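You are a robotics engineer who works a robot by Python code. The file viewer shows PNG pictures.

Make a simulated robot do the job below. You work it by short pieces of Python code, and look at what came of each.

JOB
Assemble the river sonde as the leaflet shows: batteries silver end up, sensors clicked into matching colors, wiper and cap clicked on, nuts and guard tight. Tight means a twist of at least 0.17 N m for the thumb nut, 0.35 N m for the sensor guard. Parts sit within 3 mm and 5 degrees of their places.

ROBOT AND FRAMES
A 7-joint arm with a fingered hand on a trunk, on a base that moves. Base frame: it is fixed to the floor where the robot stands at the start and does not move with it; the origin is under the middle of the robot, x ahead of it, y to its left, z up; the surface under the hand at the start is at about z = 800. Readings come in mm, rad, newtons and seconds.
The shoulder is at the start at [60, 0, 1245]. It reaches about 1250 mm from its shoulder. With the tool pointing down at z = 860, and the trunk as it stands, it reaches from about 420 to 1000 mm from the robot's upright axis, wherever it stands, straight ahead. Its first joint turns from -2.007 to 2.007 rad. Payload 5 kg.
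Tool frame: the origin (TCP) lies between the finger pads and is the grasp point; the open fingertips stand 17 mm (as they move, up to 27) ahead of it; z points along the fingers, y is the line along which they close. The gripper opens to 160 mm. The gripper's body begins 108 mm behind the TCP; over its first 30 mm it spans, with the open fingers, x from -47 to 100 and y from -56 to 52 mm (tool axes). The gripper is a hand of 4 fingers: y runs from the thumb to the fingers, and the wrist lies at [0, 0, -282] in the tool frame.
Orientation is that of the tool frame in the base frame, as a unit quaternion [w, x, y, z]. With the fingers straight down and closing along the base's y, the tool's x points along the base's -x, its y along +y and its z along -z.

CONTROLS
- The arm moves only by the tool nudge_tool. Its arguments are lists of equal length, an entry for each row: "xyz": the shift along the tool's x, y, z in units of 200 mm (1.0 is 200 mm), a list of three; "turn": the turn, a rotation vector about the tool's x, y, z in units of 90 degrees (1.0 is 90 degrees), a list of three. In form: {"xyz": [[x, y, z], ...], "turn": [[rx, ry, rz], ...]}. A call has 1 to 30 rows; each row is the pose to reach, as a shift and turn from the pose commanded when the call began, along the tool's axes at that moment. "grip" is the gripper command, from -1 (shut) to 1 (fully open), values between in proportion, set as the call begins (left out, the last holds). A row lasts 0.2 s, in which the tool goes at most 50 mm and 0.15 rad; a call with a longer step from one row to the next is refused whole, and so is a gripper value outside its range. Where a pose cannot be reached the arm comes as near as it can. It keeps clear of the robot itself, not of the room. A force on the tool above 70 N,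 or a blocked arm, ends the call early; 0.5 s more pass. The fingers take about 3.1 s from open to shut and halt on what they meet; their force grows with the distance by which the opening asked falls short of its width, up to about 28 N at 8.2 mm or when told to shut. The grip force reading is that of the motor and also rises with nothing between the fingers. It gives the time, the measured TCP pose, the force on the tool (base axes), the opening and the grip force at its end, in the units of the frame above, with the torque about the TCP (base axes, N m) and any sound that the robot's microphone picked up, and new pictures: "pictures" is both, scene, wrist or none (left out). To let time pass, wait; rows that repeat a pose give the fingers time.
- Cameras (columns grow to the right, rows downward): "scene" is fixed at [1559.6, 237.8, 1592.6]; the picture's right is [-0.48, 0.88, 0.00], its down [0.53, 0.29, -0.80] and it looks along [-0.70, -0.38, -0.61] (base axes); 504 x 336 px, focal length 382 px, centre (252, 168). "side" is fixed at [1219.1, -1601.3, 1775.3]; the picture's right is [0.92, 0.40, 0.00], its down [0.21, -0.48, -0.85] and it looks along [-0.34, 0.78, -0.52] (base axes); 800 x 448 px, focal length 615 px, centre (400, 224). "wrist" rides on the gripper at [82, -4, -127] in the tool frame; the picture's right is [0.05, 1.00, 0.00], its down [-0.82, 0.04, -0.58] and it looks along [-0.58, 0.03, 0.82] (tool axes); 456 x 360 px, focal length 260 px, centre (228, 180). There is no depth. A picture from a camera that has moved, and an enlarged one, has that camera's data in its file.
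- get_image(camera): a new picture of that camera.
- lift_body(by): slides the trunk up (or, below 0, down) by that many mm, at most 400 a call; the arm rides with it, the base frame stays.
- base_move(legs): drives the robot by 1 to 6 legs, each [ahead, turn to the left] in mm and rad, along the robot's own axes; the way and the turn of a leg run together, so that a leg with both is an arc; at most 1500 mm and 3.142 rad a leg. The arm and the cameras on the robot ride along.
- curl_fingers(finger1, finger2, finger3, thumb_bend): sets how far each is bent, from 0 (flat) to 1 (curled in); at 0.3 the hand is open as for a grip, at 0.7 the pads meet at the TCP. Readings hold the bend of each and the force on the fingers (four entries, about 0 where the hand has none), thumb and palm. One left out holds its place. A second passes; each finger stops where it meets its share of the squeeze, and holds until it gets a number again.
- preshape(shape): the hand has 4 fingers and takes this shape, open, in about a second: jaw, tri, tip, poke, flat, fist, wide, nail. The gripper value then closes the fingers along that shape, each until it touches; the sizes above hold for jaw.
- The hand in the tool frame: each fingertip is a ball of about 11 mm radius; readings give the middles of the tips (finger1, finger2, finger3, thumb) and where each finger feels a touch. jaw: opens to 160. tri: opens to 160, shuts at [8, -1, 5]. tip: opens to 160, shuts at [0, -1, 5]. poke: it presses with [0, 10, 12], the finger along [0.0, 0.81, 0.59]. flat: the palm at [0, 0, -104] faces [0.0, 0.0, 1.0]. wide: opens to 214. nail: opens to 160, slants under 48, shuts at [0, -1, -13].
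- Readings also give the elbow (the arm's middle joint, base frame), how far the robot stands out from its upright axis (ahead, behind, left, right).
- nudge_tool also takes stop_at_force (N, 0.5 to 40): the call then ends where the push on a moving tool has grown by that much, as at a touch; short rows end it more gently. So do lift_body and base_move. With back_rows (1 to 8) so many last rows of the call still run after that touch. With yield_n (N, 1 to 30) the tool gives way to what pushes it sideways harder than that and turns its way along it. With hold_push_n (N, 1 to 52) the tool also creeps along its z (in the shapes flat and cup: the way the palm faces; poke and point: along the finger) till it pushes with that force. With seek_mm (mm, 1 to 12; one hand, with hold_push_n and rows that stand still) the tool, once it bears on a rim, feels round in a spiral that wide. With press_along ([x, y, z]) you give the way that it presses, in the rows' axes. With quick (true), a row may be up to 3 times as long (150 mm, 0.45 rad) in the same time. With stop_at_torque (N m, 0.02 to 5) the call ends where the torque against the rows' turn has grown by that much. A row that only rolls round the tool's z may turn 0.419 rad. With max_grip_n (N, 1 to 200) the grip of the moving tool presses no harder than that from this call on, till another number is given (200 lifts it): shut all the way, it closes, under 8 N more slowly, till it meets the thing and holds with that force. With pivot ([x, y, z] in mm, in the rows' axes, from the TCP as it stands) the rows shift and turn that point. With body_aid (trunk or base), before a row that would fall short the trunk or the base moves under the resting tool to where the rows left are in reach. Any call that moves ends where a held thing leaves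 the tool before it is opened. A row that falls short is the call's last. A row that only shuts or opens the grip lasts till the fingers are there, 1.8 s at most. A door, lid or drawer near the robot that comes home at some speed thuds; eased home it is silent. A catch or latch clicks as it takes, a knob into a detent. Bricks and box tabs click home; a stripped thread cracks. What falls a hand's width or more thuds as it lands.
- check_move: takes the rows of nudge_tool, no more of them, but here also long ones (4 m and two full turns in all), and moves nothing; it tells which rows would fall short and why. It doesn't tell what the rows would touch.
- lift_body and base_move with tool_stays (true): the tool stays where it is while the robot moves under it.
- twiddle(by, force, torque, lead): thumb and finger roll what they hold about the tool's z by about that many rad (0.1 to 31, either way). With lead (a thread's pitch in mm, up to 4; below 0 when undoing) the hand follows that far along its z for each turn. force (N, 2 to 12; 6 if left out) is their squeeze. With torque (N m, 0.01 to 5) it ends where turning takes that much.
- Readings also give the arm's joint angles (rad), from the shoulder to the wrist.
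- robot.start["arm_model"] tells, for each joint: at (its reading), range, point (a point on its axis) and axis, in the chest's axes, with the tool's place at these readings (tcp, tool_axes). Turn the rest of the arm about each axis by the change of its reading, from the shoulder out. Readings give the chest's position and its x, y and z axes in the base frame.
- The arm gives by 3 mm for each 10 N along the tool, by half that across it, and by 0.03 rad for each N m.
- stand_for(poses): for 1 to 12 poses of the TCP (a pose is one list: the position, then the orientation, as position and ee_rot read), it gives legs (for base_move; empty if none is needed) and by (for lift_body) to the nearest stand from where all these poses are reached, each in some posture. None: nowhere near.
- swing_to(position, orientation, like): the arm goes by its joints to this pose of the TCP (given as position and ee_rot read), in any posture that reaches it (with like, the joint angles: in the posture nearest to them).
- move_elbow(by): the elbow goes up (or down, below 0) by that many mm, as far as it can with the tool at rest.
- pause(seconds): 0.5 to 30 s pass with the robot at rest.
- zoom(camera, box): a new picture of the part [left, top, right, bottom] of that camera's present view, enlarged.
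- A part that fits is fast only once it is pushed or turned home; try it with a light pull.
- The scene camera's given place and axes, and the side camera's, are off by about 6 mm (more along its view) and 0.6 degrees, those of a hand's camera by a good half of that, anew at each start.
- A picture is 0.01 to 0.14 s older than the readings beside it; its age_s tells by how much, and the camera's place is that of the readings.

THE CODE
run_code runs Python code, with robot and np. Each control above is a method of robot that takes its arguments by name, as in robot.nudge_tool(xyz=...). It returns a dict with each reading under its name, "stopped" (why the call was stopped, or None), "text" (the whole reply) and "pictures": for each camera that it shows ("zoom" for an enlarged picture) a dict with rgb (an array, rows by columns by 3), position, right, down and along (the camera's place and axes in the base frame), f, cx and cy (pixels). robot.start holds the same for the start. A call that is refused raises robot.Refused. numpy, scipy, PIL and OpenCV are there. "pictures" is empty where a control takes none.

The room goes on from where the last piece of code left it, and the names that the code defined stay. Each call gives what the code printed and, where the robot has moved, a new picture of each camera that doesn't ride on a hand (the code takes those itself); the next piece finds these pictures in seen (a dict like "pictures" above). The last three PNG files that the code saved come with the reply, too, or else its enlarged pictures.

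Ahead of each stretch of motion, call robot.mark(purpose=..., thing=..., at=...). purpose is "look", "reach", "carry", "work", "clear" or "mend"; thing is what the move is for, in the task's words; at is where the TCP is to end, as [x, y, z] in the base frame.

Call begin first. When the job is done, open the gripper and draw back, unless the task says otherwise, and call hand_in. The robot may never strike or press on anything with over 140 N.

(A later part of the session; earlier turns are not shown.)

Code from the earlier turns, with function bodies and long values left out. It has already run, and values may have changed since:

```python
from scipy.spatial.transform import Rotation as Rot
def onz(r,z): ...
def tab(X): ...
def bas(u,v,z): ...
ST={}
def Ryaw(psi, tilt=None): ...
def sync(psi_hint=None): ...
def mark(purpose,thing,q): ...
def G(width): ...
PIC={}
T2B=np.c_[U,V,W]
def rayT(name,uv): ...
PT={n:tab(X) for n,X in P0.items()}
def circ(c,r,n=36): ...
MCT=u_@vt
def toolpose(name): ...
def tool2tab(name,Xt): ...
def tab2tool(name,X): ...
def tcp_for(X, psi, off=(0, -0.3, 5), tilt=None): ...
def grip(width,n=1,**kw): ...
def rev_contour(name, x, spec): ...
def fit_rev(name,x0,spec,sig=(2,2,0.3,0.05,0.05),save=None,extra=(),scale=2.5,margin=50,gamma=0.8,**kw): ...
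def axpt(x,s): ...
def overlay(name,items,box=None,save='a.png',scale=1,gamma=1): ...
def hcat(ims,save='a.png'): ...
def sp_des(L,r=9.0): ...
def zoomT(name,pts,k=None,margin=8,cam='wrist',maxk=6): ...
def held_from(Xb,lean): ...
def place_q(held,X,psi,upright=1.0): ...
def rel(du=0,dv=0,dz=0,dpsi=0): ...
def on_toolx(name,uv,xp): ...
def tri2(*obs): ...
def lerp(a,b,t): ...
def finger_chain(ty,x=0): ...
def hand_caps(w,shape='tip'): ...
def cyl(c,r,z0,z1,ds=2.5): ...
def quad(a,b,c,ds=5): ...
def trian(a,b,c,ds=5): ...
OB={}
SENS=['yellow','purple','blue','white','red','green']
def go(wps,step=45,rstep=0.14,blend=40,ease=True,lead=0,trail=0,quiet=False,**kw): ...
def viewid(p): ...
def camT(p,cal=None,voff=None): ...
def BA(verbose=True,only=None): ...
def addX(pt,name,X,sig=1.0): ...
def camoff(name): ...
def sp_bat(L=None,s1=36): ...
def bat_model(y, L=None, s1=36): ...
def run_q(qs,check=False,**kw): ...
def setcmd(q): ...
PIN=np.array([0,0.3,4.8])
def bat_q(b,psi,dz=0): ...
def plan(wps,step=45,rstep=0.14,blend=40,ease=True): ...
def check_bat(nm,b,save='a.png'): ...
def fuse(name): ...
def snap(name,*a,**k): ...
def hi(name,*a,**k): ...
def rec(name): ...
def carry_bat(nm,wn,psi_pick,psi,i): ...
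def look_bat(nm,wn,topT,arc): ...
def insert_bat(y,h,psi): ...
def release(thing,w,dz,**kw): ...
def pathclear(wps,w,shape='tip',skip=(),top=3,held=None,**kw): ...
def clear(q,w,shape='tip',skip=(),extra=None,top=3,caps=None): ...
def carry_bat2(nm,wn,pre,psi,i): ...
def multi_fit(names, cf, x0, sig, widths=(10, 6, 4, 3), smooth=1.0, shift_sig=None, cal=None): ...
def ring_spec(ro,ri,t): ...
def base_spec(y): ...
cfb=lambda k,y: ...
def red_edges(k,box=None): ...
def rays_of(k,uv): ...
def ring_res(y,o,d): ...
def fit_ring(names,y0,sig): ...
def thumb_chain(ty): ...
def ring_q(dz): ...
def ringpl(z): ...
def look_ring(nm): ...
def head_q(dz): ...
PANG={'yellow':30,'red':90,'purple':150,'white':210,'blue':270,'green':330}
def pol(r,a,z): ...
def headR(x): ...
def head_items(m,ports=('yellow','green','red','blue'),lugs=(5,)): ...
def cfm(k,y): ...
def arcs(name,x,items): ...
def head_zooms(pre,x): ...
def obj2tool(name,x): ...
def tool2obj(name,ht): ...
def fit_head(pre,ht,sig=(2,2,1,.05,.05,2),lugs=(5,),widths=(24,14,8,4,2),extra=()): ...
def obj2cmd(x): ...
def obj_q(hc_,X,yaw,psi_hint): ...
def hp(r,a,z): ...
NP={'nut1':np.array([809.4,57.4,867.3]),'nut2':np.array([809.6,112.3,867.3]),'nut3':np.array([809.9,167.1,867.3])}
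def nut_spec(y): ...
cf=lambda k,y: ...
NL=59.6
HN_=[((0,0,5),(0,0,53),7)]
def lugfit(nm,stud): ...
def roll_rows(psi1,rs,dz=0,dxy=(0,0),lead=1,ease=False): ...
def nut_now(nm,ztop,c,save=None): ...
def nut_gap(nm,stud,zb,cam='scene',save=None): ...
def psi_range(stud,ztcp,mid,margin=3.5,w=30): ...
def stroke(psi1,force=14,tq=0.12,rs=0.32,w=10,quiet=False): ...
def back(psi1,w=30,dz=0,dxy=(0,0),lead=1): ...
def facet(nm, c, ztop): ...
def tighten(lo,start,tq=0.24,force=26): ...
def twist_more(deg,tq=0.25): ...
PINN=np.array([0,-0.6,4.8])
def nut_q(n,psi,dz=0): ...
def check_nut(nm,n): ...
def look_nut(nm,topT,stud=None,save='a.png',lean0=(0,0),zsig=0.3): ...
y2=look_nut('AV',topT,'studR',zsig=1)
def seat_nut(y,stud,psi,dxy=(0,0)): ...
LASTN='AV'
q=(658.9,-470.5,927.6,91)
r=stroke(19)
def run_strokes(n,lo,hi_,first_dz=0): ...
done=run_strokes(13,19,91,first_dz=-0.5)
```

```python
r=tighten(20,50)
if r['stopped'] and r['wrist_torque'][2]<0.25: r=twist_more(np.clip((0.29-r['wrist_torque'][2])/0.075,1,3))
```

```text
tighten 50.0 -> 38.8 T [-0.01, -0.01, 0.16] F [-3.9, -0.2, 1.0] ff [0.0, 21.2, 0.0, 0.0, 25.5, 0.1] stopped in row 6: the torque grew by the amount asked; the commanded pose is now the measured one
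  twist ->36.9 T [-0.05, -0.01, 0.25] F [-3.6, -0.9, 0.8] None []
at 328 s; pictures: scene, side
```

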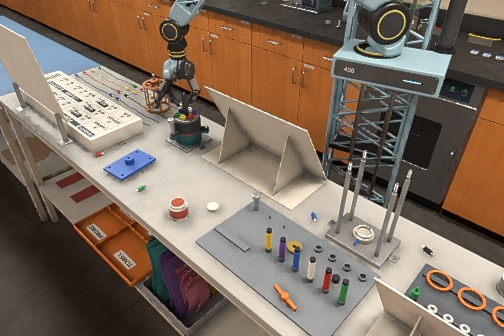

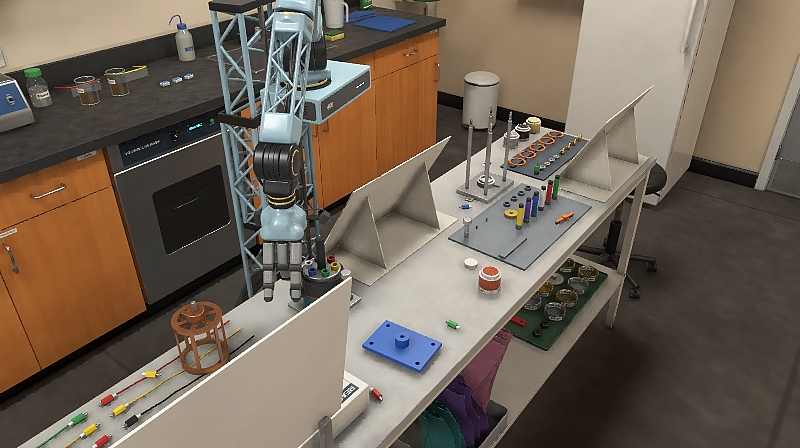

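```python
OB['nutR']=np.vstack([cyl(PT['studR'],12.6,911,924),cyl(PT['studR'],7,864,911)])
release('thumb nut 2',36,35)
psi=-25
NP['nut1']=np.array([808.8,57.0,867.3])
wps=[(690,-510,995,35),(830,-470,1000,15),(885,-150,980,-15),(825,45,945,psi),nut_q('nut1',psi,40),nut_q('nut1',psi)]
bl=[30,70,100,45,20]
pc=pathclear(wps,37,blend=bl,top=5,skip=['nut1']); print(pc)
assert pc[0][0]>5
mark('reach','thumb nut 3',nut_q('nut1',psi))
go(wps,blend=bl,step=[35,45,48,45,32,20])
topT=check_nut('BA','nut1')
```

```text
t 329.5 tab [ 656.7  -472.64  957.7 ] yaw 36.56 zax [0.002, -0.004, -1.0] F [0.1, -0.8, -0.2] T [0.02, 0.05, 0.01] w 36.8 gf 0.1 stop None
   > joints allow a turn about the tool's z of: [3.665, -3.84]
[(24.3, 'nutR', 't0', [659.0, -477.0, 963.0, 37.0]), (36.1, 'port_white', 't0', [659.0, -477.0, 963.0, 37.0]), (40.5, 'post', 't1', [734.0, -497.0, 997.0, 29.0]), (42.3, 'tray', 't0', [809.0, 57.0, 865.0, -25.0]), (44.0, 'hbody', 't0', [659.0, -477.0, 963.0, 37.0])]
t 334.2 tab [812.32  57.4  866.4 ] yaw -25.24 zax [0.0, 0.0, -1.0] F [0.7, 0.4, 0.3] T [-0.01, -0.02, -0.04] w 36.4 gf 0.1 stop None
   > joints allow a turn about the tool's z of: [1.92, -5.934]
BA cmd [808.55  57.26 865.1 ] read-cmd [3.78 0.14 1.3 ] cam-cmd [4.62 0.2  0.88] yaw err -0.19 zax [-0.0006, 0.0014, -1.0]
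nut in tool [-3.05  1.43 -1.04] 0.5347289663501468
at 334 s; pictures: scene, side, a.png
```

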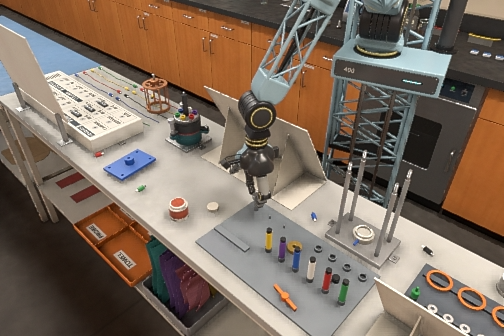

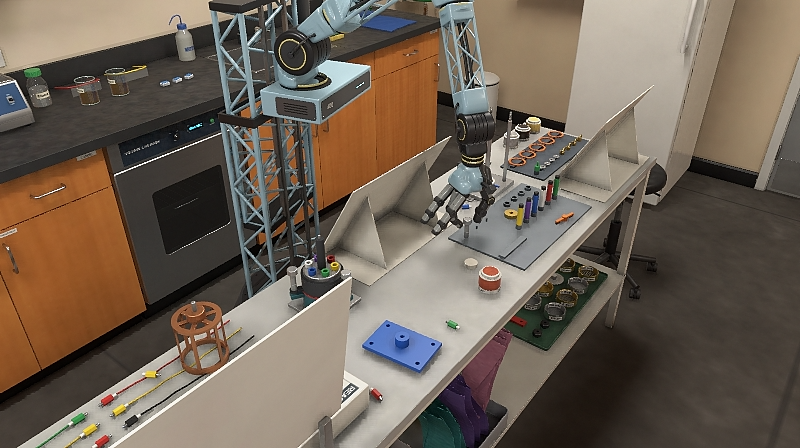

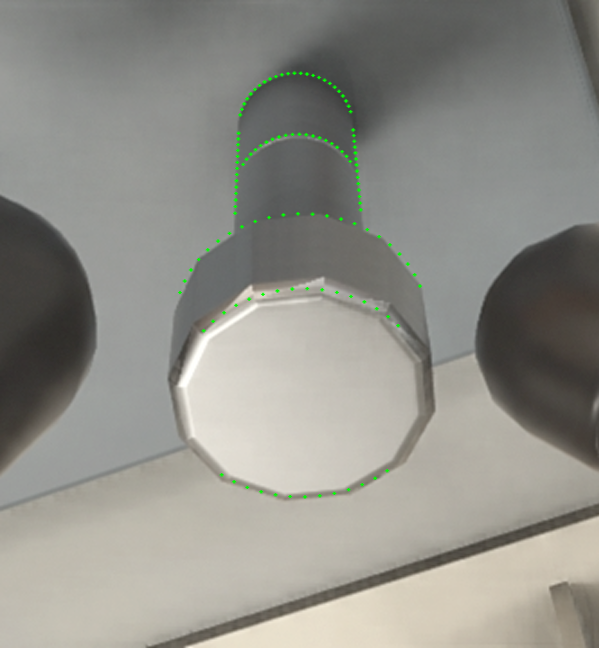

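```python
KF={'P':np.diag([4.,4,4,.003**2,.003**2,.003**2]),'last':ST['cp'].copy(),'t':None}
def skew(v): return np.array([[0,-v[2],v[1]],[v[2],0,-v[0]],[-v[1],v[0],0]])
def kf_reset(): KF['P']=np.diag([.5,.5,.4,.002**2,.002**2,.0015**2]); KF['last']=ST['cp'].copy()
def kf_update(name):
    if KF['t']==ST['r']['time_s'] or np.linalg.norm(ST['r']['ft_force'])>2.5+KF.get('load',0): return
    KF['t']=ST['r']['time_s']
    p=PIC[name]; F=np.eye(6); F[:3,3:]=-skew(ST['cp']-KF['last']); P=F@KF['P']@F.T+np.diag([.02,.02,.02,1e-8,1e-8,1e-8])
    Rm=Rot.from_matrix(p['M']@MCT.T)
    z=np.r_[(p['camtcp']+ST['p'])/2-ST['cp'],(Rm*ST['cR'].inv()).as_rotvec()]
    K=P@np.linalg.inv(P+np.diag([.42,.42,.35,.003**2,.003**2,.002**2])); d=K@z; KF['P']=(np.eye(6)-K)@P
    ST['cp']=ST['cp']+d[:3]; ST['cR']=Rot.from_rotvec(d[3:])*ST['cR']; KF['last']=ST['cp'].copy()
    # re-express as psi, tilt with no twist in tilt
    psi=ST['psi']
    for _ in range(3):
        t=np.degrees((Ryaw(psi).inv()*ST['cR']).as_rotvec()); psi-=t[2]
    ST['psi']=psi; ST['tilt']=np.degrees((Ryaw(psi).inv()*ST['cR']).as_rotvec())
def fuse(name):
    p=PIC[name]
    if p['cam']!='wrist' or 'raw' in p: return
    p['raw']=np.array(p['position'],float); o=T2B@toolpose(name)[0]; p['camtcp']=o.copy()
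    kf_update(name); m=(o+ST['p'])/2
    f=(m+ST['cp'])/2 if np.linalg.norm(ST['cp']-m)<2.5 else m
    p['position']=p['raw']+f-o; p['tp']=f
_sync=sync
def sync(h=None): _sync(h); kf_reset()
KF['last']=bas(658,-471,925); KF['P']=np.diag([1.5,1.5,1,.003**2,.003**2,.003**2])
topT=check_nut('BA2','nut1'); print(ST['psi'],ST['tilt'])
X=tool2tab('BA2',topT); print(X)
q=(*tcp_for([X[0],X[1],867.3-7],-25,PINN),-25)
go([q],step=6,ease=False,grip=G(33))
topT=check_nut('BA3','nut1')
```

```text
BA2 cmd [812.27  57.28 866.1 ] read-cmd [0.05 0.12 0.3 ] cam-cmd [ 0.89  0.17 -0.12] yaw err 0.03 zax [-0.0006, 0.0014, -1.0]
nut in tool [-3.    1.4  -1.08] 0.48606819693094416
-25.21760699011168 [ 0.08 -0.02 -0.  ]
[809.2   57.37 867.23]
t 334.9 tab [809.66  57.31 864.9 ] yaw -25.24 zax [0.0, 0.0, -1.0] F [-0.1, 0.1, -0.3] T [0.01, -0.02, 0.02] w 32.3 gf 0.0 stop None
   > joints allow a turn about the tool's z of: [1.92, -5.934]
BA3 cmd [809.68  57.09 864.98] read-cmd [-0.02  0.22 -0.08] cam-cmd [ 1.39  0.51 -0.26] yaw err -0.12 zax [0.0003, 0.0013, -1.0]
nut in tool [-1.17 -0.22 -2.34] 0.4718543448699892
at 335 s; pictures: scene, side, a.png
```

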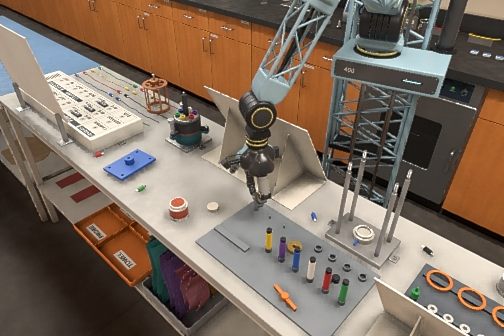

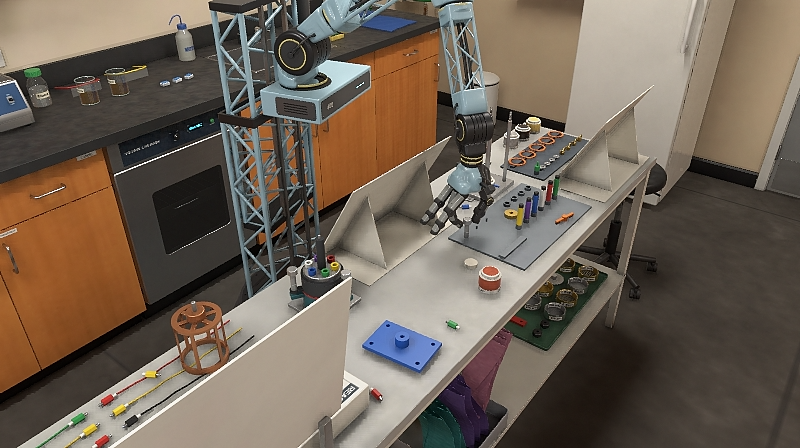

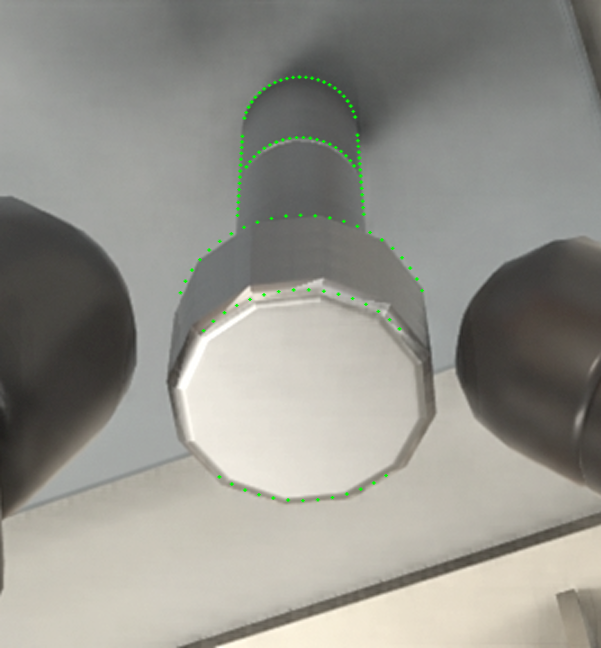

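```python
grip(0,max_grip_n=16); OB.pop('nut1')
c0=tab(ST['cp']); psi=-60
hov=(*tcp_for([*PT['studL'][:2],962],psi,(-1,-1.5,4.8)),psi)
wps=[(c0[0],c0[1],c0[2]+17,-25),(c0[0],c0[1],935,-25),(870,-10,990,-30),(885,-220,1030,-45),(790,-375,1045,psi),(hov[0]+5,hov[1]-8,1045,psi),(hov[0],hov[1],990,psi),hov]
bl=[3,25,50,90,50,30,15]
pc=pathclear(wps,24,blend=bl,top=6,skip=['tray'],held=HN_); print(pc); assert pc[0][0]>8
mark('carry','thumb nut 3',tcp_for([*PT['studL'][:2],921],psi,PIN))
go(wps,blend=bl,step=[5,25,45,48,45,35,25,16])
y2=look_nut('BB',topT+[-0.3,-1.2,0.3],'studL',zsig=1)
zoomT('BB_sc',np.vstack([circ([660,-340,1100],70),circ([660,-340,900],70)]),cam='scene'); zoomT('BB_sd',np.vstack([circ([660,-340,1130],70),circ([660,-340,900],70)]),cam='side')
hcat([overlay('BB_sc',[],save=None,scale=2),overlay('BB_sd',[],[150,0,650,448],save=None,scale=1.6)],'b.png')
```

```text
t 336.2 tab [809.66  57.31 864.6 ] yaw -25.24 zax [-0.002, 0.0, -1.0] F [-0.3, -0.6, 0.2] T [0.01, 0.02, -0.02] w 20.1 gf 16.1 stop None
   > mean force: [-0.09, -0.22, 0.01]
   > touch: [-, [-1.0, 13.2, 5.9], -, [0.8, -11.7, 3.4]]
   > joints allow a turn about the tool's z of: [1.92, -5.934]
   tips [-0.7, 20.2, 5.7] [0.4, -21.3, 4.0] [0.1, 14.1, 0.0, 0.0, 14.2, 0.0]
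[(17.5, 'hbody', 'held', [652.0, -350.0, 967.0, -60.0]), (20.8, 'leaf', 't2', [653.0, -351.0, 996.0, -60.0]), (26.5, 'post', 'held', [700.0, -363.0, 1045.0, -60.0]), (26.9, 'port_purple', 'held', [652.0, -350.0, 972.0, -60.0]), (32.3, 'port_red', 'held', [652.0, -350.0, 972.0, -60.0]), (63.5, 'nutB', 'held', [759.0, -369.0, 1045.0, -60.0])]
t 341.5 tab [ 649.77 -349.02  967.  ] yaw -60.05 zax [-0.003, -0.003, -1.0] F [-0.1, -0.7, 0.0] T [0.01, -0.02, 0.0] w 20.2 gf 16.1 stop None
   > touch: [-, [-1.3, 12.7, 5.9], -, [1.2, -11.9, 4.1]]
   > joints allow a turn about the tool's z of: [2.094, -5.76]
BB cmd [ 650.88 -349.38  966.93] read-cmd [-1.11  0.36  0.07] cam-cmd [-1.6   0.99 -0.56] yaw err 0.04 zax [-0.0071, -0.0037, -1.0]
top tool [-1.25  0.78 -1.85] lean [0.0167, 0.0133] bottom [ 649.92 -347.55  909.08] 0.3887524907681629
at 341 s; pictures: scene, side, a.png, b.png
```

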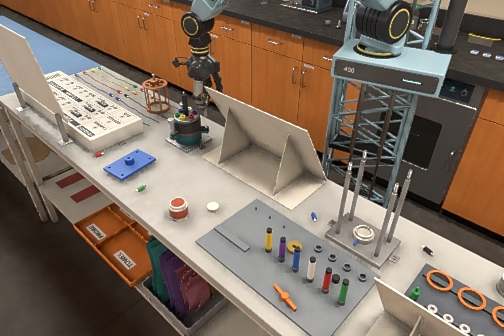

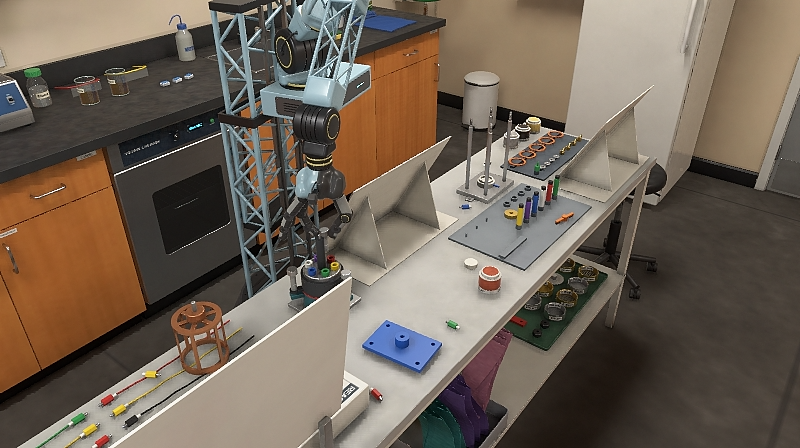

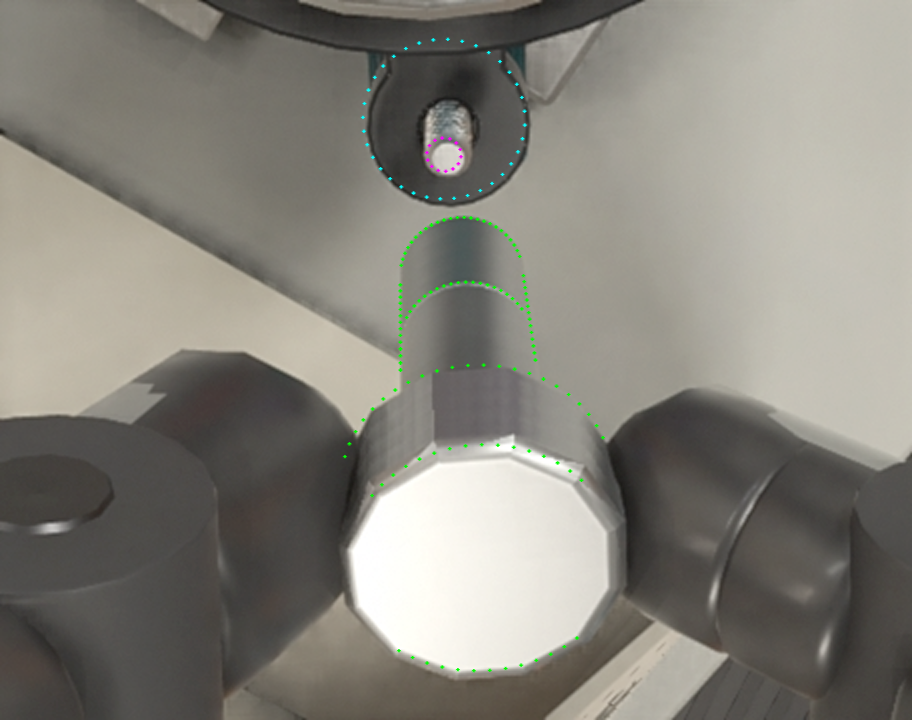

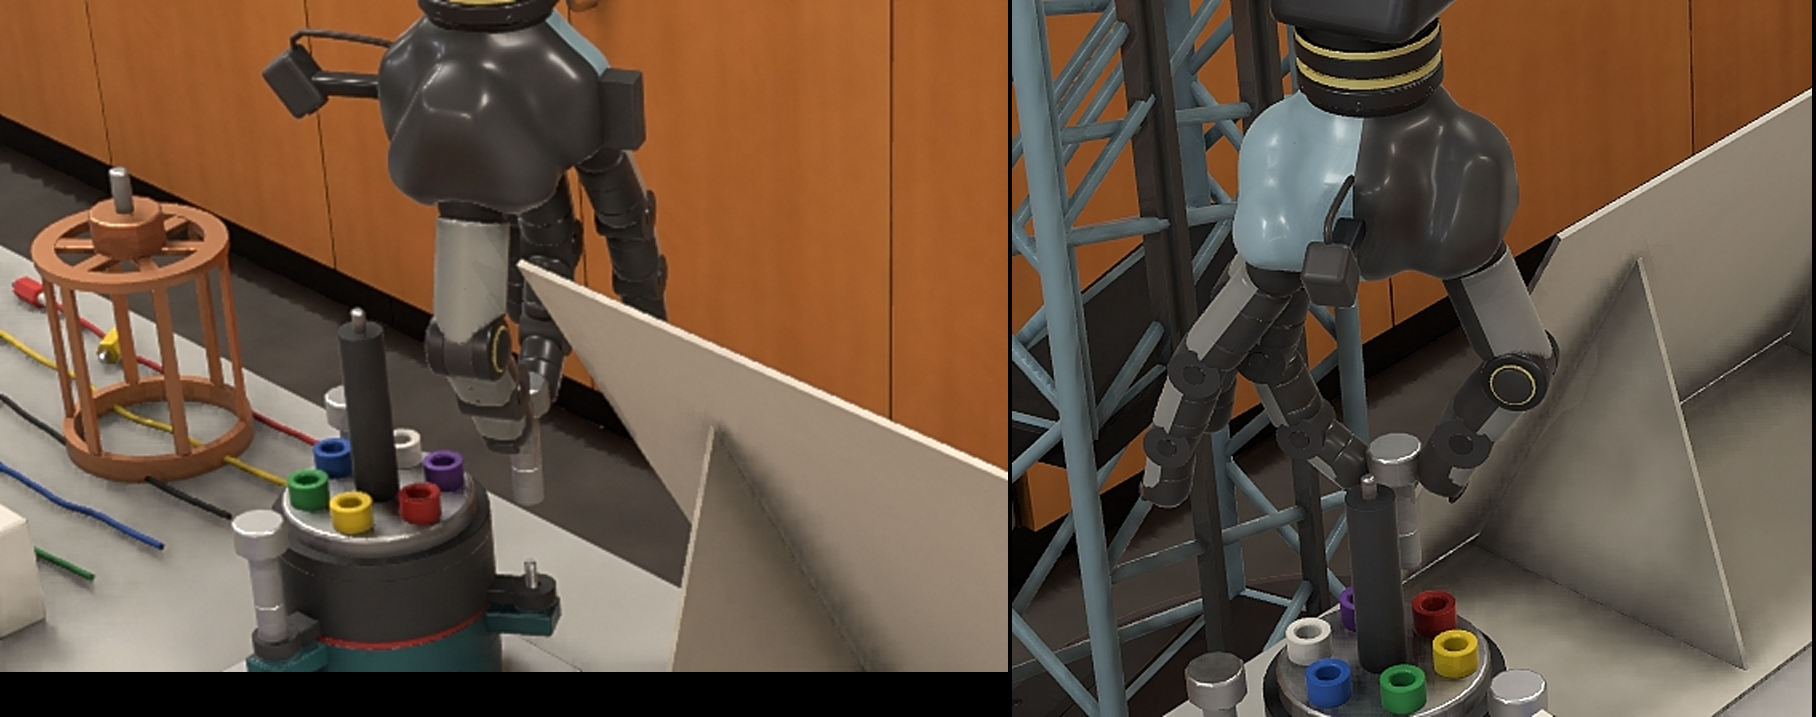

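```python
sX=onz(rayT('BB',(446/2,159/2)),876.6); print(sX)
LASTN='BB'
def seat_nut(y,stud,psi,st):
    held=held_from(axpt(y,NL),y[3:5])
    qa=place_q(held,st+[0,0,8],psi); qb=place_q(held,st+[0,0,-13],psi)
    r=go([qa,qb],step=[5,3],rstep=0.02,ease=False,blend=1,stop_at_force=3); print(r['finger forces'])
    return look_nut('AW'+stud,tab2tool(LASTN,y[:3]),stud,zsig=0.5)
y3=seat_nut(y2,'studL',-60,sX)
zb,im=nut_gap('BC_sc','studL',867.5,cam='scene',save='b.png')
```

```text
[ 652.29 -348.02  876.6 ]
t 344.5 tab [ 653.92 -347.49  923.7 ] yaw -60.04 zax [-0.02, -0.016, -1.0] F [-0.3, 2.1, 1.6] T [0.0, 0.05, 0.01] w 20.5 gf 15.8 stop stopped in row 12: the force on the tool changed by as much as was asked; the commanded pose now lies on the row's line, as far along as the tool got
   > touch: [-, [-1.0, 12.7, 6.5], -, [0.9, -11.4, 3.7]]
   > joints allow a turn about the tool's z of: [2.094, -5.76]
   > stopped in row 12: the force on the tool changed by as much as was asked; the commanded pose now lies on the row's line, as far along as the tool got
[0.0, 15.2, 0.1, 0.0, 15.6, 0.0]
AWstudL cmd [ 654.22 -349.08  923.69] read-cmd [-0.3   1.59  0.01] cam-cmd [-0.68  1.26 -0.48] yaw err -0.10 zax [-0.019, -0.014, -0.9997]
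top tool [-1.44  1.17 -1.91] lean [0.0071, 0.0015] bottom [ 652.71 -347.59  865.91] 0.5042114371466774
  nut bottom z 868.13 lateral 0.09 0.23
at 345 s; pictures: scene, side, a.png, b.png
```

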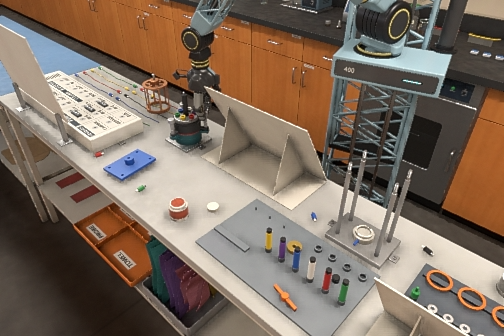

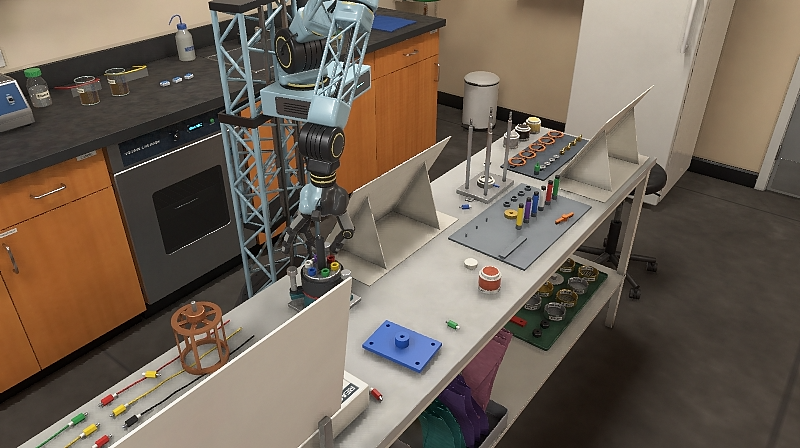

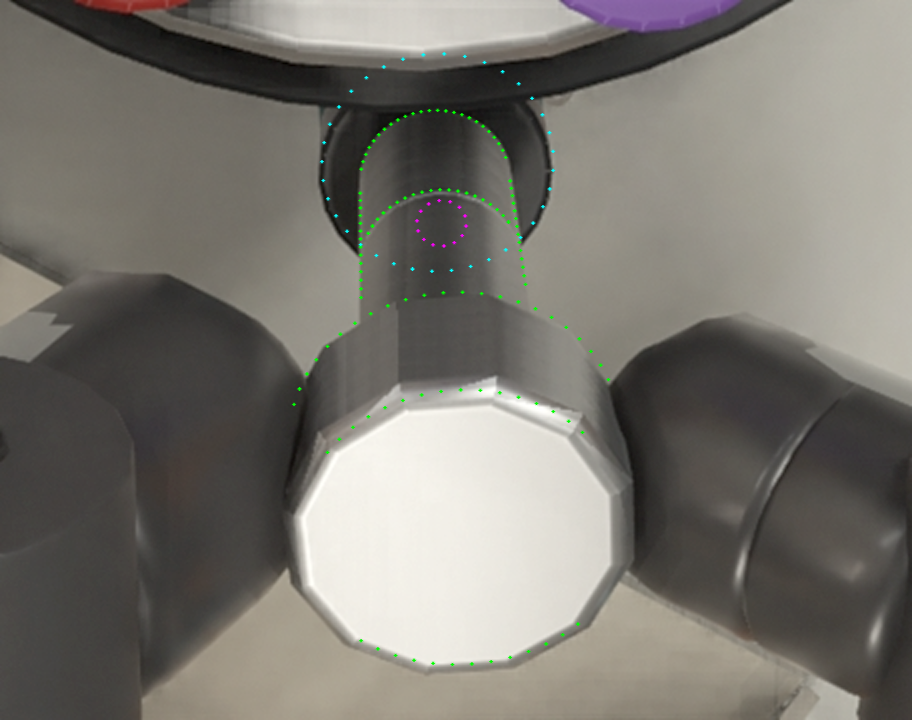

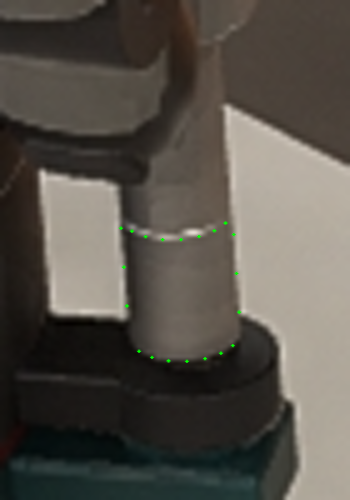

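```python
q=(652.7,-348.6,927.2,-60)
mark('work','thumb nut 3',q)
print(clear((*q[:3],-29),30,top=3),clear((*q[:3],-96),30,top=3))
r=go([q,(*q[:3],-29)],lead=1,grip=G(30),step=8,rstep=0.12,ease=False,blend=0.5,stop_at_force=2.5); print(r['finger forces'])
yN=nut_now('BD',927.7,PT['studL'],'b.png')
if not r['stopped']:
    r=stroke(-96,rs=0.2)
    zb,im=nut_gap('BE_sc','studL',868,cam='scene',save='a.png')
```

```text
[(8.1, 'leaf', 't2'), (9.6, 'nutR', 'o'), (12.3, 'port_purple', 'f0')] [(4.7, 'port_red', 't0'), (6.5, 'hbody', 't0'), (14.9, 'leaf', 'body')]
t 347.0 tab [ 654.4 -348.5  927. ] yaw -29.05 zax [-0.0, -0.002, -1.0] F [0.4, -0.1, 0.1] T [0.04, 0.03, 0.0] w 30.5 gf 0.0 stop None
   > joints allow a turn about the tool's z of: [2.618, -5.236]
[0.0, 0.0, 0.0, 0.0, 0.1, 0.1]
  nut top [ 652.84 -347.83  928.3 ] tool [-0.72  0.06 -1.53] 0.26114709687647514
  stroke -29.0 -> -96.2 t 350.0 F [-1.6, 1.1, 0.1] T [0.01, 0.07, 0.02] w 20.7 ff [0.0, 12.1, 0.0, 0.0, 11.2, 0.0] None []
  nut bottom z 868.00 lateral 0.12 0.24
at 350 s; pictures: scene, side, b.png, a.png
```

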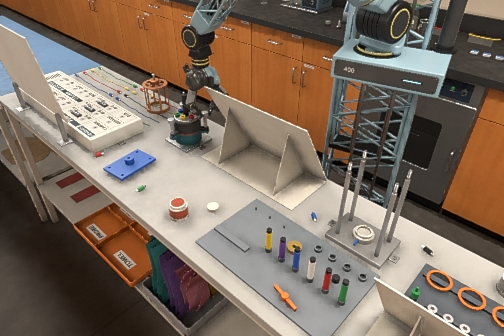

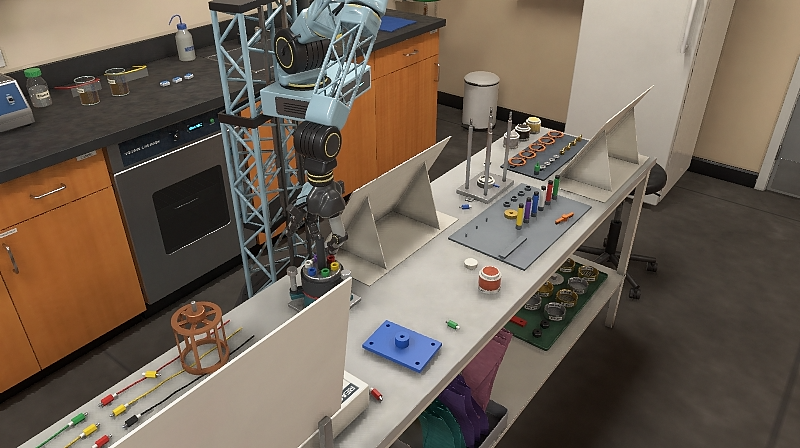

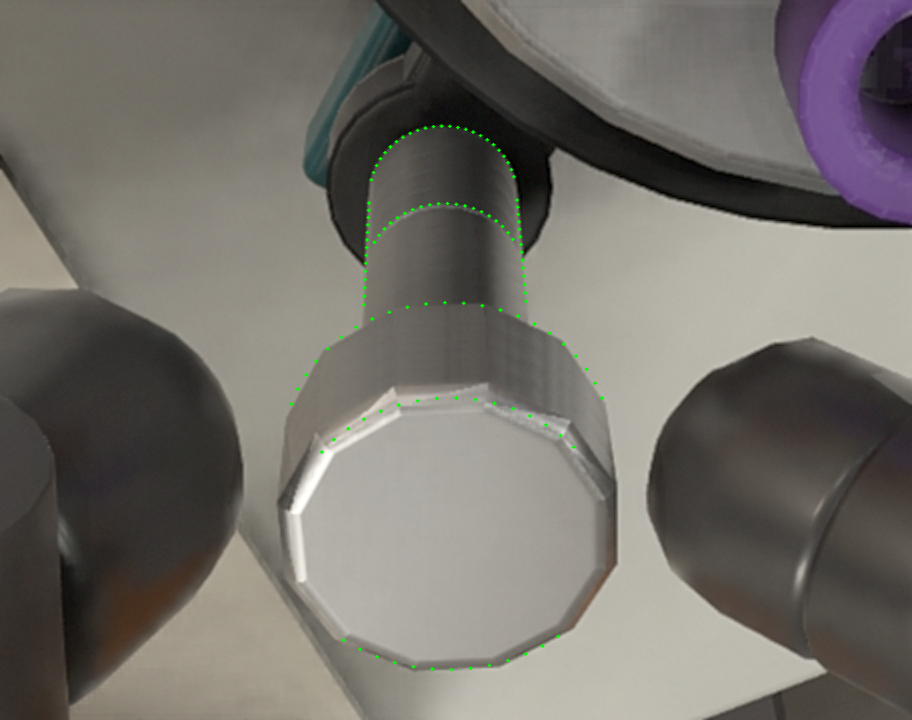

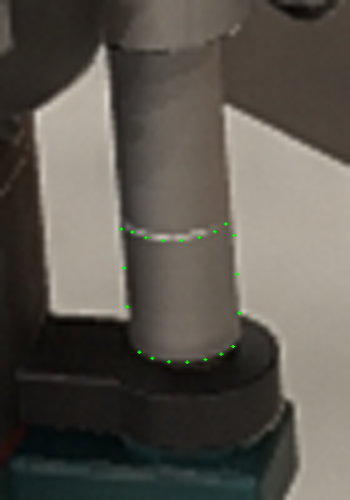

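```python
done=run_strokes(15,-96,-29)
zb,im=nut_gap('BF_sc','studL',865.3,cam='scene',save='a.png'); print(done,ST['r']['elbow'],ST['r']['joint angles'])
```

```text
stroke -29.0 -> -96.0 t 355.7 F [-0.5, 0.3, -0.9] T [0.0, 0.03, 0.0] w 20.3 ff [0.0, 12.1, 0.0, 0.0, 11.4, 0.0] None []
  stroke -29.0 -> -96.1 t 361.1 F [-1.1, 0.2, -0.9] T [0.0, 0.05, 0.02] w 20.0 ff [0.0, 12.8, 0.0, 0.0, 11.8, 0.1] None []
  stroke -29.0 -> -96.3 t 365.4 F [-1.3, 0.6, 0.6] T [0.03, 0.03, 0.02] w 21.7 ff [0.0, 12.2, 0.0, 0.0, 11.1, 0.0] None []
  stroke -29.0 -> -96.3 t 370.2 F [1.9, -2.2, 0.0] T [0.0, 0.01, 0.0] w 20.5 ff [0.0, 11.9, 0.0, 0.1, 13.7, 0.0] None []
  stroke -29.0 -> -96.6 t 374.4 F [1.1, -1.9, -0.3] T [0.0, 0.03, 0.01] w 20.3 ff [0.1, 11.7, 0.0, 0.0, 13.5, 0.0] None []
  stroke -29.0 -> -96.2 t 378.6 F [0.2, 0.4, 0.8] T [-0.02, -0.04, 0.04] w 21.3 ff [0.0, 11.6, 0.1, 0.0, 12.1, 0.1] None []
  stroke -29.0 -> -96.3 t 382.9 F [0.2, 1.3, 0.4] T [0.04, 0.02, 0.04] w 22.4 ff [0.0, 11.5, 0.1, 0.1, 11.7, 0.0] None []
  stroke -29.0 -> -96.1 t 387.1 F [0.4, 0.1, -0.3] T [-0.02, -0.03, 0.01] w 21.3 ff [0.0, 12.6, 0.0, 0.1, 12.1, 0.0] None []
  stroke -29.0 -> -96.2 t 391.5 F [0.2, -0.3, -0.6] T [0.0, 0.04, 0.04] w 20.9 ff [0.0, 12.4, 0.0, 0.0, 12.8, 0.1] None []
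  stroke -29.0 -> -96.2 t 395.7 F [0.4, -1.1, 0.2] T [0.0, 0.05, 0.0] w 20.5 ff [0.0, 12.4, 0.0, 0.0, 12.5, 0.0] None []
  stroke -29.0 -> -96.2 t 400.0 F [-1.7, -1.2, -0.4] T [0.0, 0.05, 0.05] w 18.8 ff [0.0, 13.2, 0.1, 0.0, 11.7, 0.0] None []
  stroke -29.0 -> -96.4 t 404.2 F [0.2, -2.3, 0.5] T [-0.03, -0.01, 0.03] w 21.3 ff [0.0, 10.6, 0.0, 0.0, 13.0, 0.0] None []
  stroke -29.0 -> -96.0 t 408.6 F [0.7, -0.6, -1.2] T [0.0, -0.03, 0.04] w 20.8 ff [0.1, 11.6, 0.0, 0.0, 12.4, 0.0] None []
  stroke -29.0 -> -96.0 t 413.1 F [-1.0, -0.3, -0.5] T [0.02, 0.03, 0.02] w 21.1 ff [0.1, 11.7, 0.1, 0.0, 10.9, 0.0] None []
  stroke -29.0 -> -96.1 t 417.9 F [-0.5, 0.5, 0.4] T [0.03, 0.02, 0.06] w 20.6 ff [0.0, 12.4, 0.0, 0.1, 12.2, 0.1] None []
  nut bottom z 865.24 lateral 0.13 0.23
False [555.2, -187.9, 1543.1] [0.417, 0.869, -0.73, 1.951, 0.92, 0.696, 1.778]
at 418 s; pictures: scene, side, a.png
```

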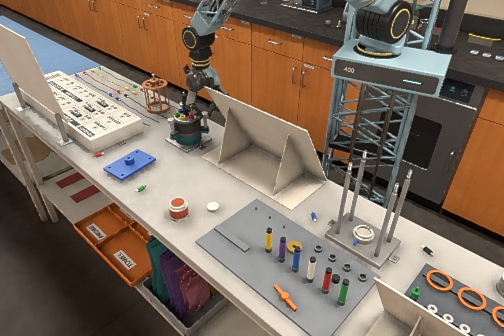

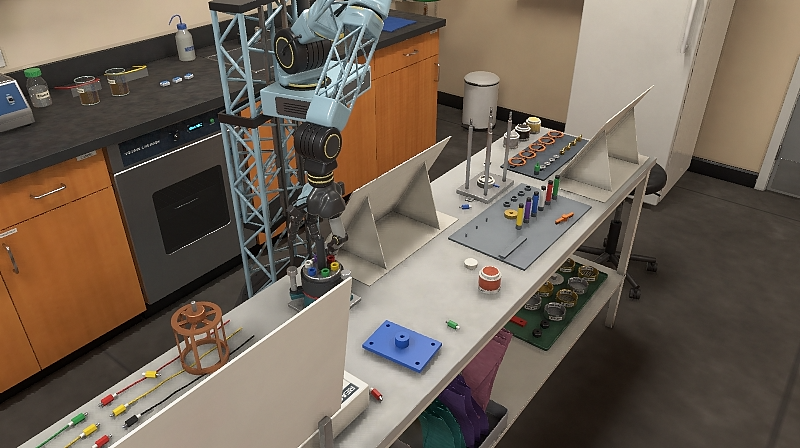

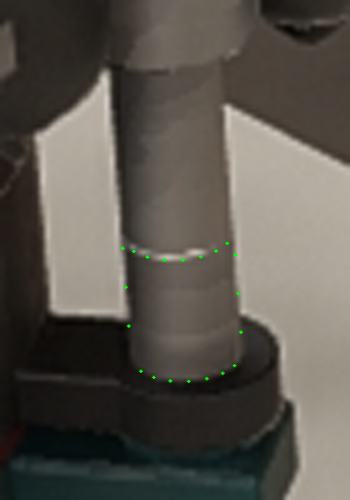

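```python
r=tighten(-96,-29)
if not r['stopped']: r=tighten(-96,-29)
if r['stopped'] and r['wrist_torque'][2]<0.25 and ST['psi']>-95: r=twist_more(np.clip((0.30-r['wrist_torque'][2])/0.06,1,3))
zb,im=nut_gap('BG_sc','studL',865.0,cam='scene',save='a.png')
```

```text
tighten -29.0 -> -95.8 T [0.0, 0.04, 0.07] F [-0.5, 1.4, -2.1] ff [0.1, 23.4, 0.0, 0.0, 22.5, 0.1] None
  tighten -29.0 -> -73.1 T [-0.01, 0.04, 0.14] F [-0.5, -0.7, -0.3] ff [0.0, 23.2, 0.0, 0.0, 23.0, 0.0] stopped in row 18: the torque grew by the amount asked; the commanded pose is now the measured one
  twist ->-75.3 T [-0.03, 0.02, 0.24] F [0.0, 0.5, 0.3] None []
  nut bottom z 865.10 lateral 0.10 0.24
at 437 s; pictures: scene, side, a.png
```

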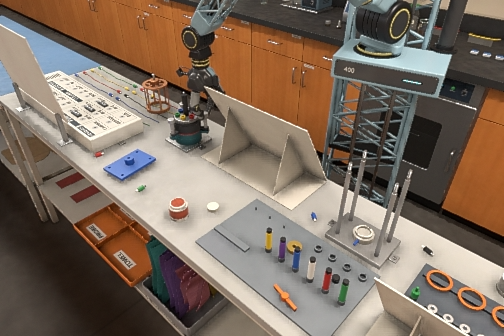

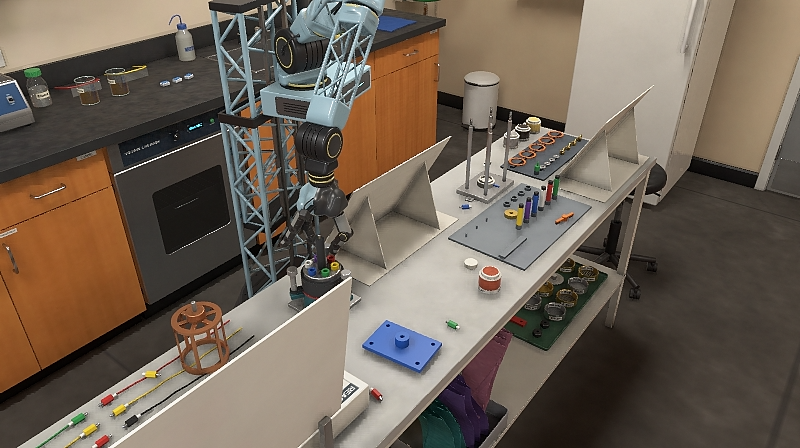

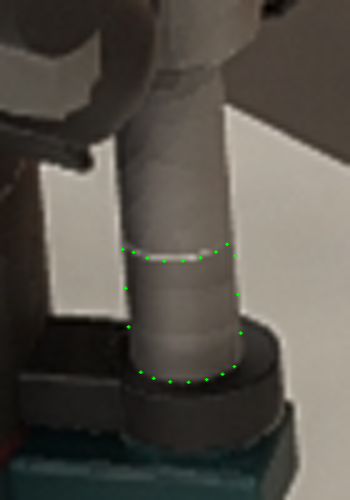

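```python
imA=facet('BH',PT['studL'],924.5)
r=twist_more(1.6)
imB=facet('BI',PT['studL'],924.5); hcat([imA,imB])
```

```text
twist ->-76.9 T [-0.05, -0.02, 0.3] F [-0.4, 0.3, 2.5] None []
at 438 s; pictures: scene, side, a.png
```

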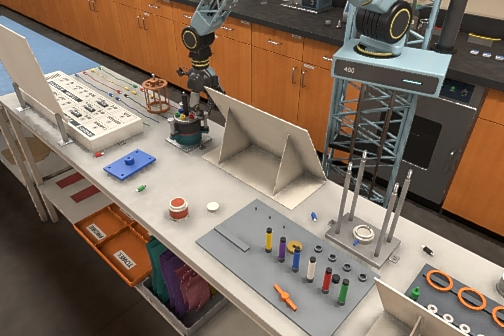

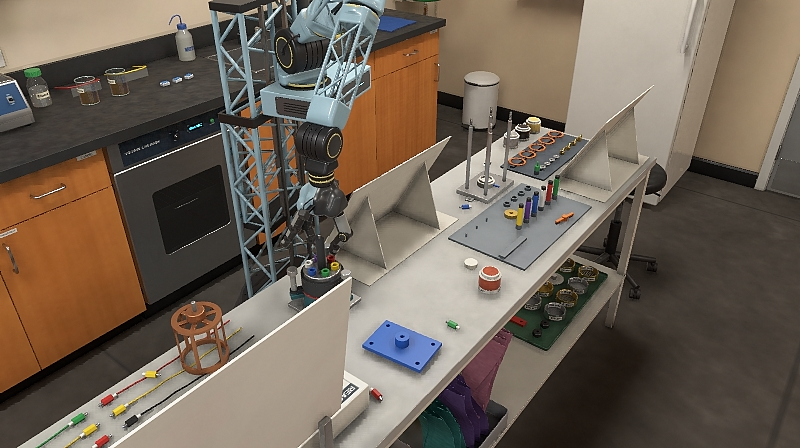

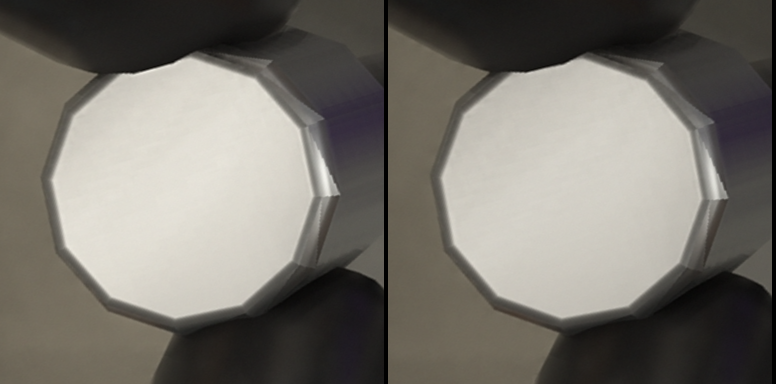

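```python
OB['nutL']=np.vstack([cyl(PT['studL'],12.6,911,924),cyl(PT['studL'],7,864,911)])
t_=rel(dz=45,dpsi=0); mark('clear','thumb nut 3',t_)
go([(*t_[:4],np.zeros(3))],lead=1,grip=G(31),step=25)
snap('BJ'); rec('BJ')
SP={c_:np.array([905.4,v_,888.8]) for c_,v_ in zip(SENS,[191.9,237.9,283.9,329.9,375.9,421.9])}
for c_ in SENS: print(c_,PT['s_'+c_])
def sens_obs(c_): X=hp(32,PANG[c_],0); return np.vstack([cyl(X,7,979,989.5,1.5),cyl(X,8,920,979)])
order=['white','blue','green','yellow','red','purple']; ex={}
for c_,a0 in zip(order,[-150,-90,-30,30,90,150]):
    print(c_)
    for da in ([-10,0,10,20] if c_=='white' else [0,10,20,30] if c_!='purple' else [-10,-5,0,5]):
        psi=a0+da; X=hp(32,PANG[c_],0)
        print('  ',psi,clear((*tcp_for([X[0],X[1],984.5],psi,PIN),psi),20,extra=ex,top=3),clear((*tcp_for([X[0],X[1],1015],psi,PIN),psi),14,extra=ex,top=1))
    ex['in_'+c_]=sens_obs(c_)
gone=[]
for c_ in order:
    gone.append('s_'+c_); print(c_,[(psi,clear((*tcp_for(SP[c_]+[0,0,-5],psi,PIN),psi),24,skip=gone,top=1)[0][:2]) for psi in (-110,-90,-60,-40,40,60,90,110)])
```

```text
t 439.7 tab [ 653.22 -349.13  968.  ] yaw -77.43 zax [-0.004, -0.002, -1.0] F [0.4, 0.1, 0.9] T [0.01, 0.02, 0.03] w 32.2 gf 0.0 stop None
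   > joints allow a turn about the tool's z of: [1.745, -6.109]
BJ cmd [ 653.32 -348.98  968.88] read-cmd [-0.1  -0.15 -0.88] cam-cmd [-0.21  0.23  0.09] yaw err -0.12 zax [-0.004, -0.0028, -1.0]
yellow [904.71 192.05 888.83]
purple [905.14 237.97 888.4 ]
blue [905.28 284.05 888.55]
white [905.75 329.91 889.18]
red [905.63 376.09 888.83]
green [905.82 421.9  888.72]
white
   -160 [(-2.4, 'leaf', 'o'), (13.3, 'post', 'f0'), (47.7, 'nutL', 'o')] [(10.0, 'leaf', 'o')]
   -150 [(15.2, 'leaf', 'o'), (16.4, 'post', 't0'), (47.1, 'nutL', 'o')] [(23.5, 'post', 'f0')]
   -140 [(13.0, 'post', 't0'), (30.9, 'leaf', 'o'), (48.1, 'nutL', 'o')] [(21.9, 'post', 't0')]
   -130 [(9.4, 'post', 't0'), (47.1, 'leaf', 'o'), (51.4, 'nutL', 'o')] [(19.5, 'post', 't0')]
blue
   -90 [(-2.0, 'in_white', 'f0'), (16.4, 'post', 't0'), (52.5, 'nutR', 'f0')] [(16.4, 'in_white', 'f0')]
   -80 [(2.5, 'in_white', 'f0'), (13.1, 'post', 't0'), (51.5, 'nutR', 'f0')] [(17.6, 'in_white', 'f0')]
   -70 [(6.0, 'in_white', 'f0'), (9.4, 'post', 't0'), (50.8, 'nutR', 'f0')] [(19.2, 'in_white', 'f0')]
   -60 [(5.5, 'post', 't0'), (9.4, 'in_white', 'f0'), (50.4, 'nutR', 'f0')] [(16.3, 'post', 't0')]
green
   -30 [(-2.0, 'in_blue', 'f0'), (16.4, 'post', 'f0'), (29.7, 'in_white', 'f0')] [(16.3, 'in_blue', 'f0')]
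   -20 [(2.5, 'in_blue', 'f0'), (13.0, 'post', 't0'), (33.2, 'in_white', 'f0')] [(17.6, 'in_blue', 'f0')]
   -10 [(6.1, 'in_blue', 'f0'), (9.3, 'post', 't0'), (36.7, 'in_white', 'f0')] [(19.2, 'in_blue', 'f0')]
   0 [(5.5, 'post', 't0'), (9.5, 'in_blue', 'f0'), (39.7, 'in_white', 't0')] [(16.3, 'post', 't0')]
yellow
   30 [(-2.0, 'in_green', 'f0'), (16.4, 'post', 'f0'), (29.7, 'in_blue', 'f0')] [(16.3, 'in_green', 'f0')]
   40 [(2.5, 'in_green', 'f0'), (13.0, 'post', 't0'), (33.2, 'in_blue', 'f0')] [(17.6, 'in_green', 'f0')]
   50 [(6.0, 'in_green', 'f0'), (9.3, 'post', 't0'), (36.7, 'in_blue', 'f0')] [(19.2, 'in_green', 'f0')]
   60 [(5.5, 'post', 't0'), (9.4, 'in_green', 'f0'), (35.7, 'in_white', 't0')] [(16.5, 'post', 't0')]
red
   90 [(-2.0, 'in_yellow', 'f0'), (16.4, 'post', 'f0'), (27.9, 'in_white', 't0')] [(16.3, 'in_yellow', 'f0')]
   100 [(2.4, 'in_yellow', 'f0'), (13.0, 'post', 't0'), (23.7, 'in_white', 't0')] [(17.6, 'in_yellow', 'f0')]
   110 [(6.0, 'in_yellow', 'f0'), (9.4, 'post', 't0'), (19.2, 'in_white', 't0')] [(19.2, 'in_yellow', 'f0')]
   120 [(5.6, 'post', 't0'), (9.4, 'in_yellow', 'f0'), (15.1, 'in_white', 't0')] [(16.3, 'post', 't0')]
purple
   140 [(-6.5, 'in_red', 'f0'), (0.7, 'in_white', 't0'), (12.0, 'leaf', 'o')] [(3.4, 'leaf', 'o')]
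   145 [(-4.3, 'in_red', 'f0'), (-1.4, 'in_white', 't0'), (5.9, 'leaf', 'o')] [(-3.6, 'leaf', 'o')]
   150 [(-3.6, 'in_white', 't0'), (-2.0, 'in_red', 'f0'), (-0.2, 'leaf', 'o')] [(-10.2, 'leaf', 'o')]
   155 [(-6.3, 'leaf', 'o'), (-5.8, 'in_white', 't0'), (0.3, 'in_red', 'f0')] [(-10.5, 'leaf', 'o')]
white [(-110, (24.1, 's_blue')), (-90, (32.0, 's_blue')), (-60, (19.8, 's_red')), (-40, (11.1, 's_red')), (40, (10.3, 's_red')), (60, (19.3, 's_red')), (90, (31.7, 's_blue')), (110, (23.4, 's_blue'))]
blue [(-110, (24.3, 's_purple')), (-90, (32.1, 's_purple')), (-60, (21.0, 's_purple')), (-40, (11.8, 's_purple')), (40, (12.8, 's_purple')), (60, (21.6, 's_purple')), (90, (31.7, 's_purple')), (110, (23.5, 's_purple'))]
green [(-110, (23.9, 's_red')), (-90, (31.9, 's_red')), (-60, (20.8, 's_red')), (-40, (11.7, 's_red')), (40, (5.9, 'leaf2')), (60, (5.9, 'leaf2')), (90, (31.6, 's_red')), (110, (23.4, 's_red'))]
yellow [(-110, (24.5, 's_purple')), (-90, (31.8, 's_purple')), (-60, (19.7, 's_purple')), (-40, (11.0, 's_purple')), (40, (10.0, 's_purple')), (60, (18.9, 's_purple')), (90, (31.5, 's_purple')), (110, (25.2, 's_purple'))]
red [(-110, (37.4, 'pole1')), (-90, (35.7, 'pole1')), (-60, (50.2, 'cap')), (-40, (38.9, 's_purple')), (40, (39.9, 's_purple')), (60, (38.9, 'leaf2')), (90, (48.2, 'cap')), (110, (48.9, 'cap'))]
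purple [(-110, (45.4, 'pole0')), (-90, (39.7, 'pole0')), (-60, (53.9, 'weight')), (-40, (55.9, 'weight')), (40, (55.3, 'weight')), (60, (53.2, 'weight')), (90, (52.3, 'weight')), (110, (52.8, 'weight'))]
at 440 s; pictures: scene, side
```

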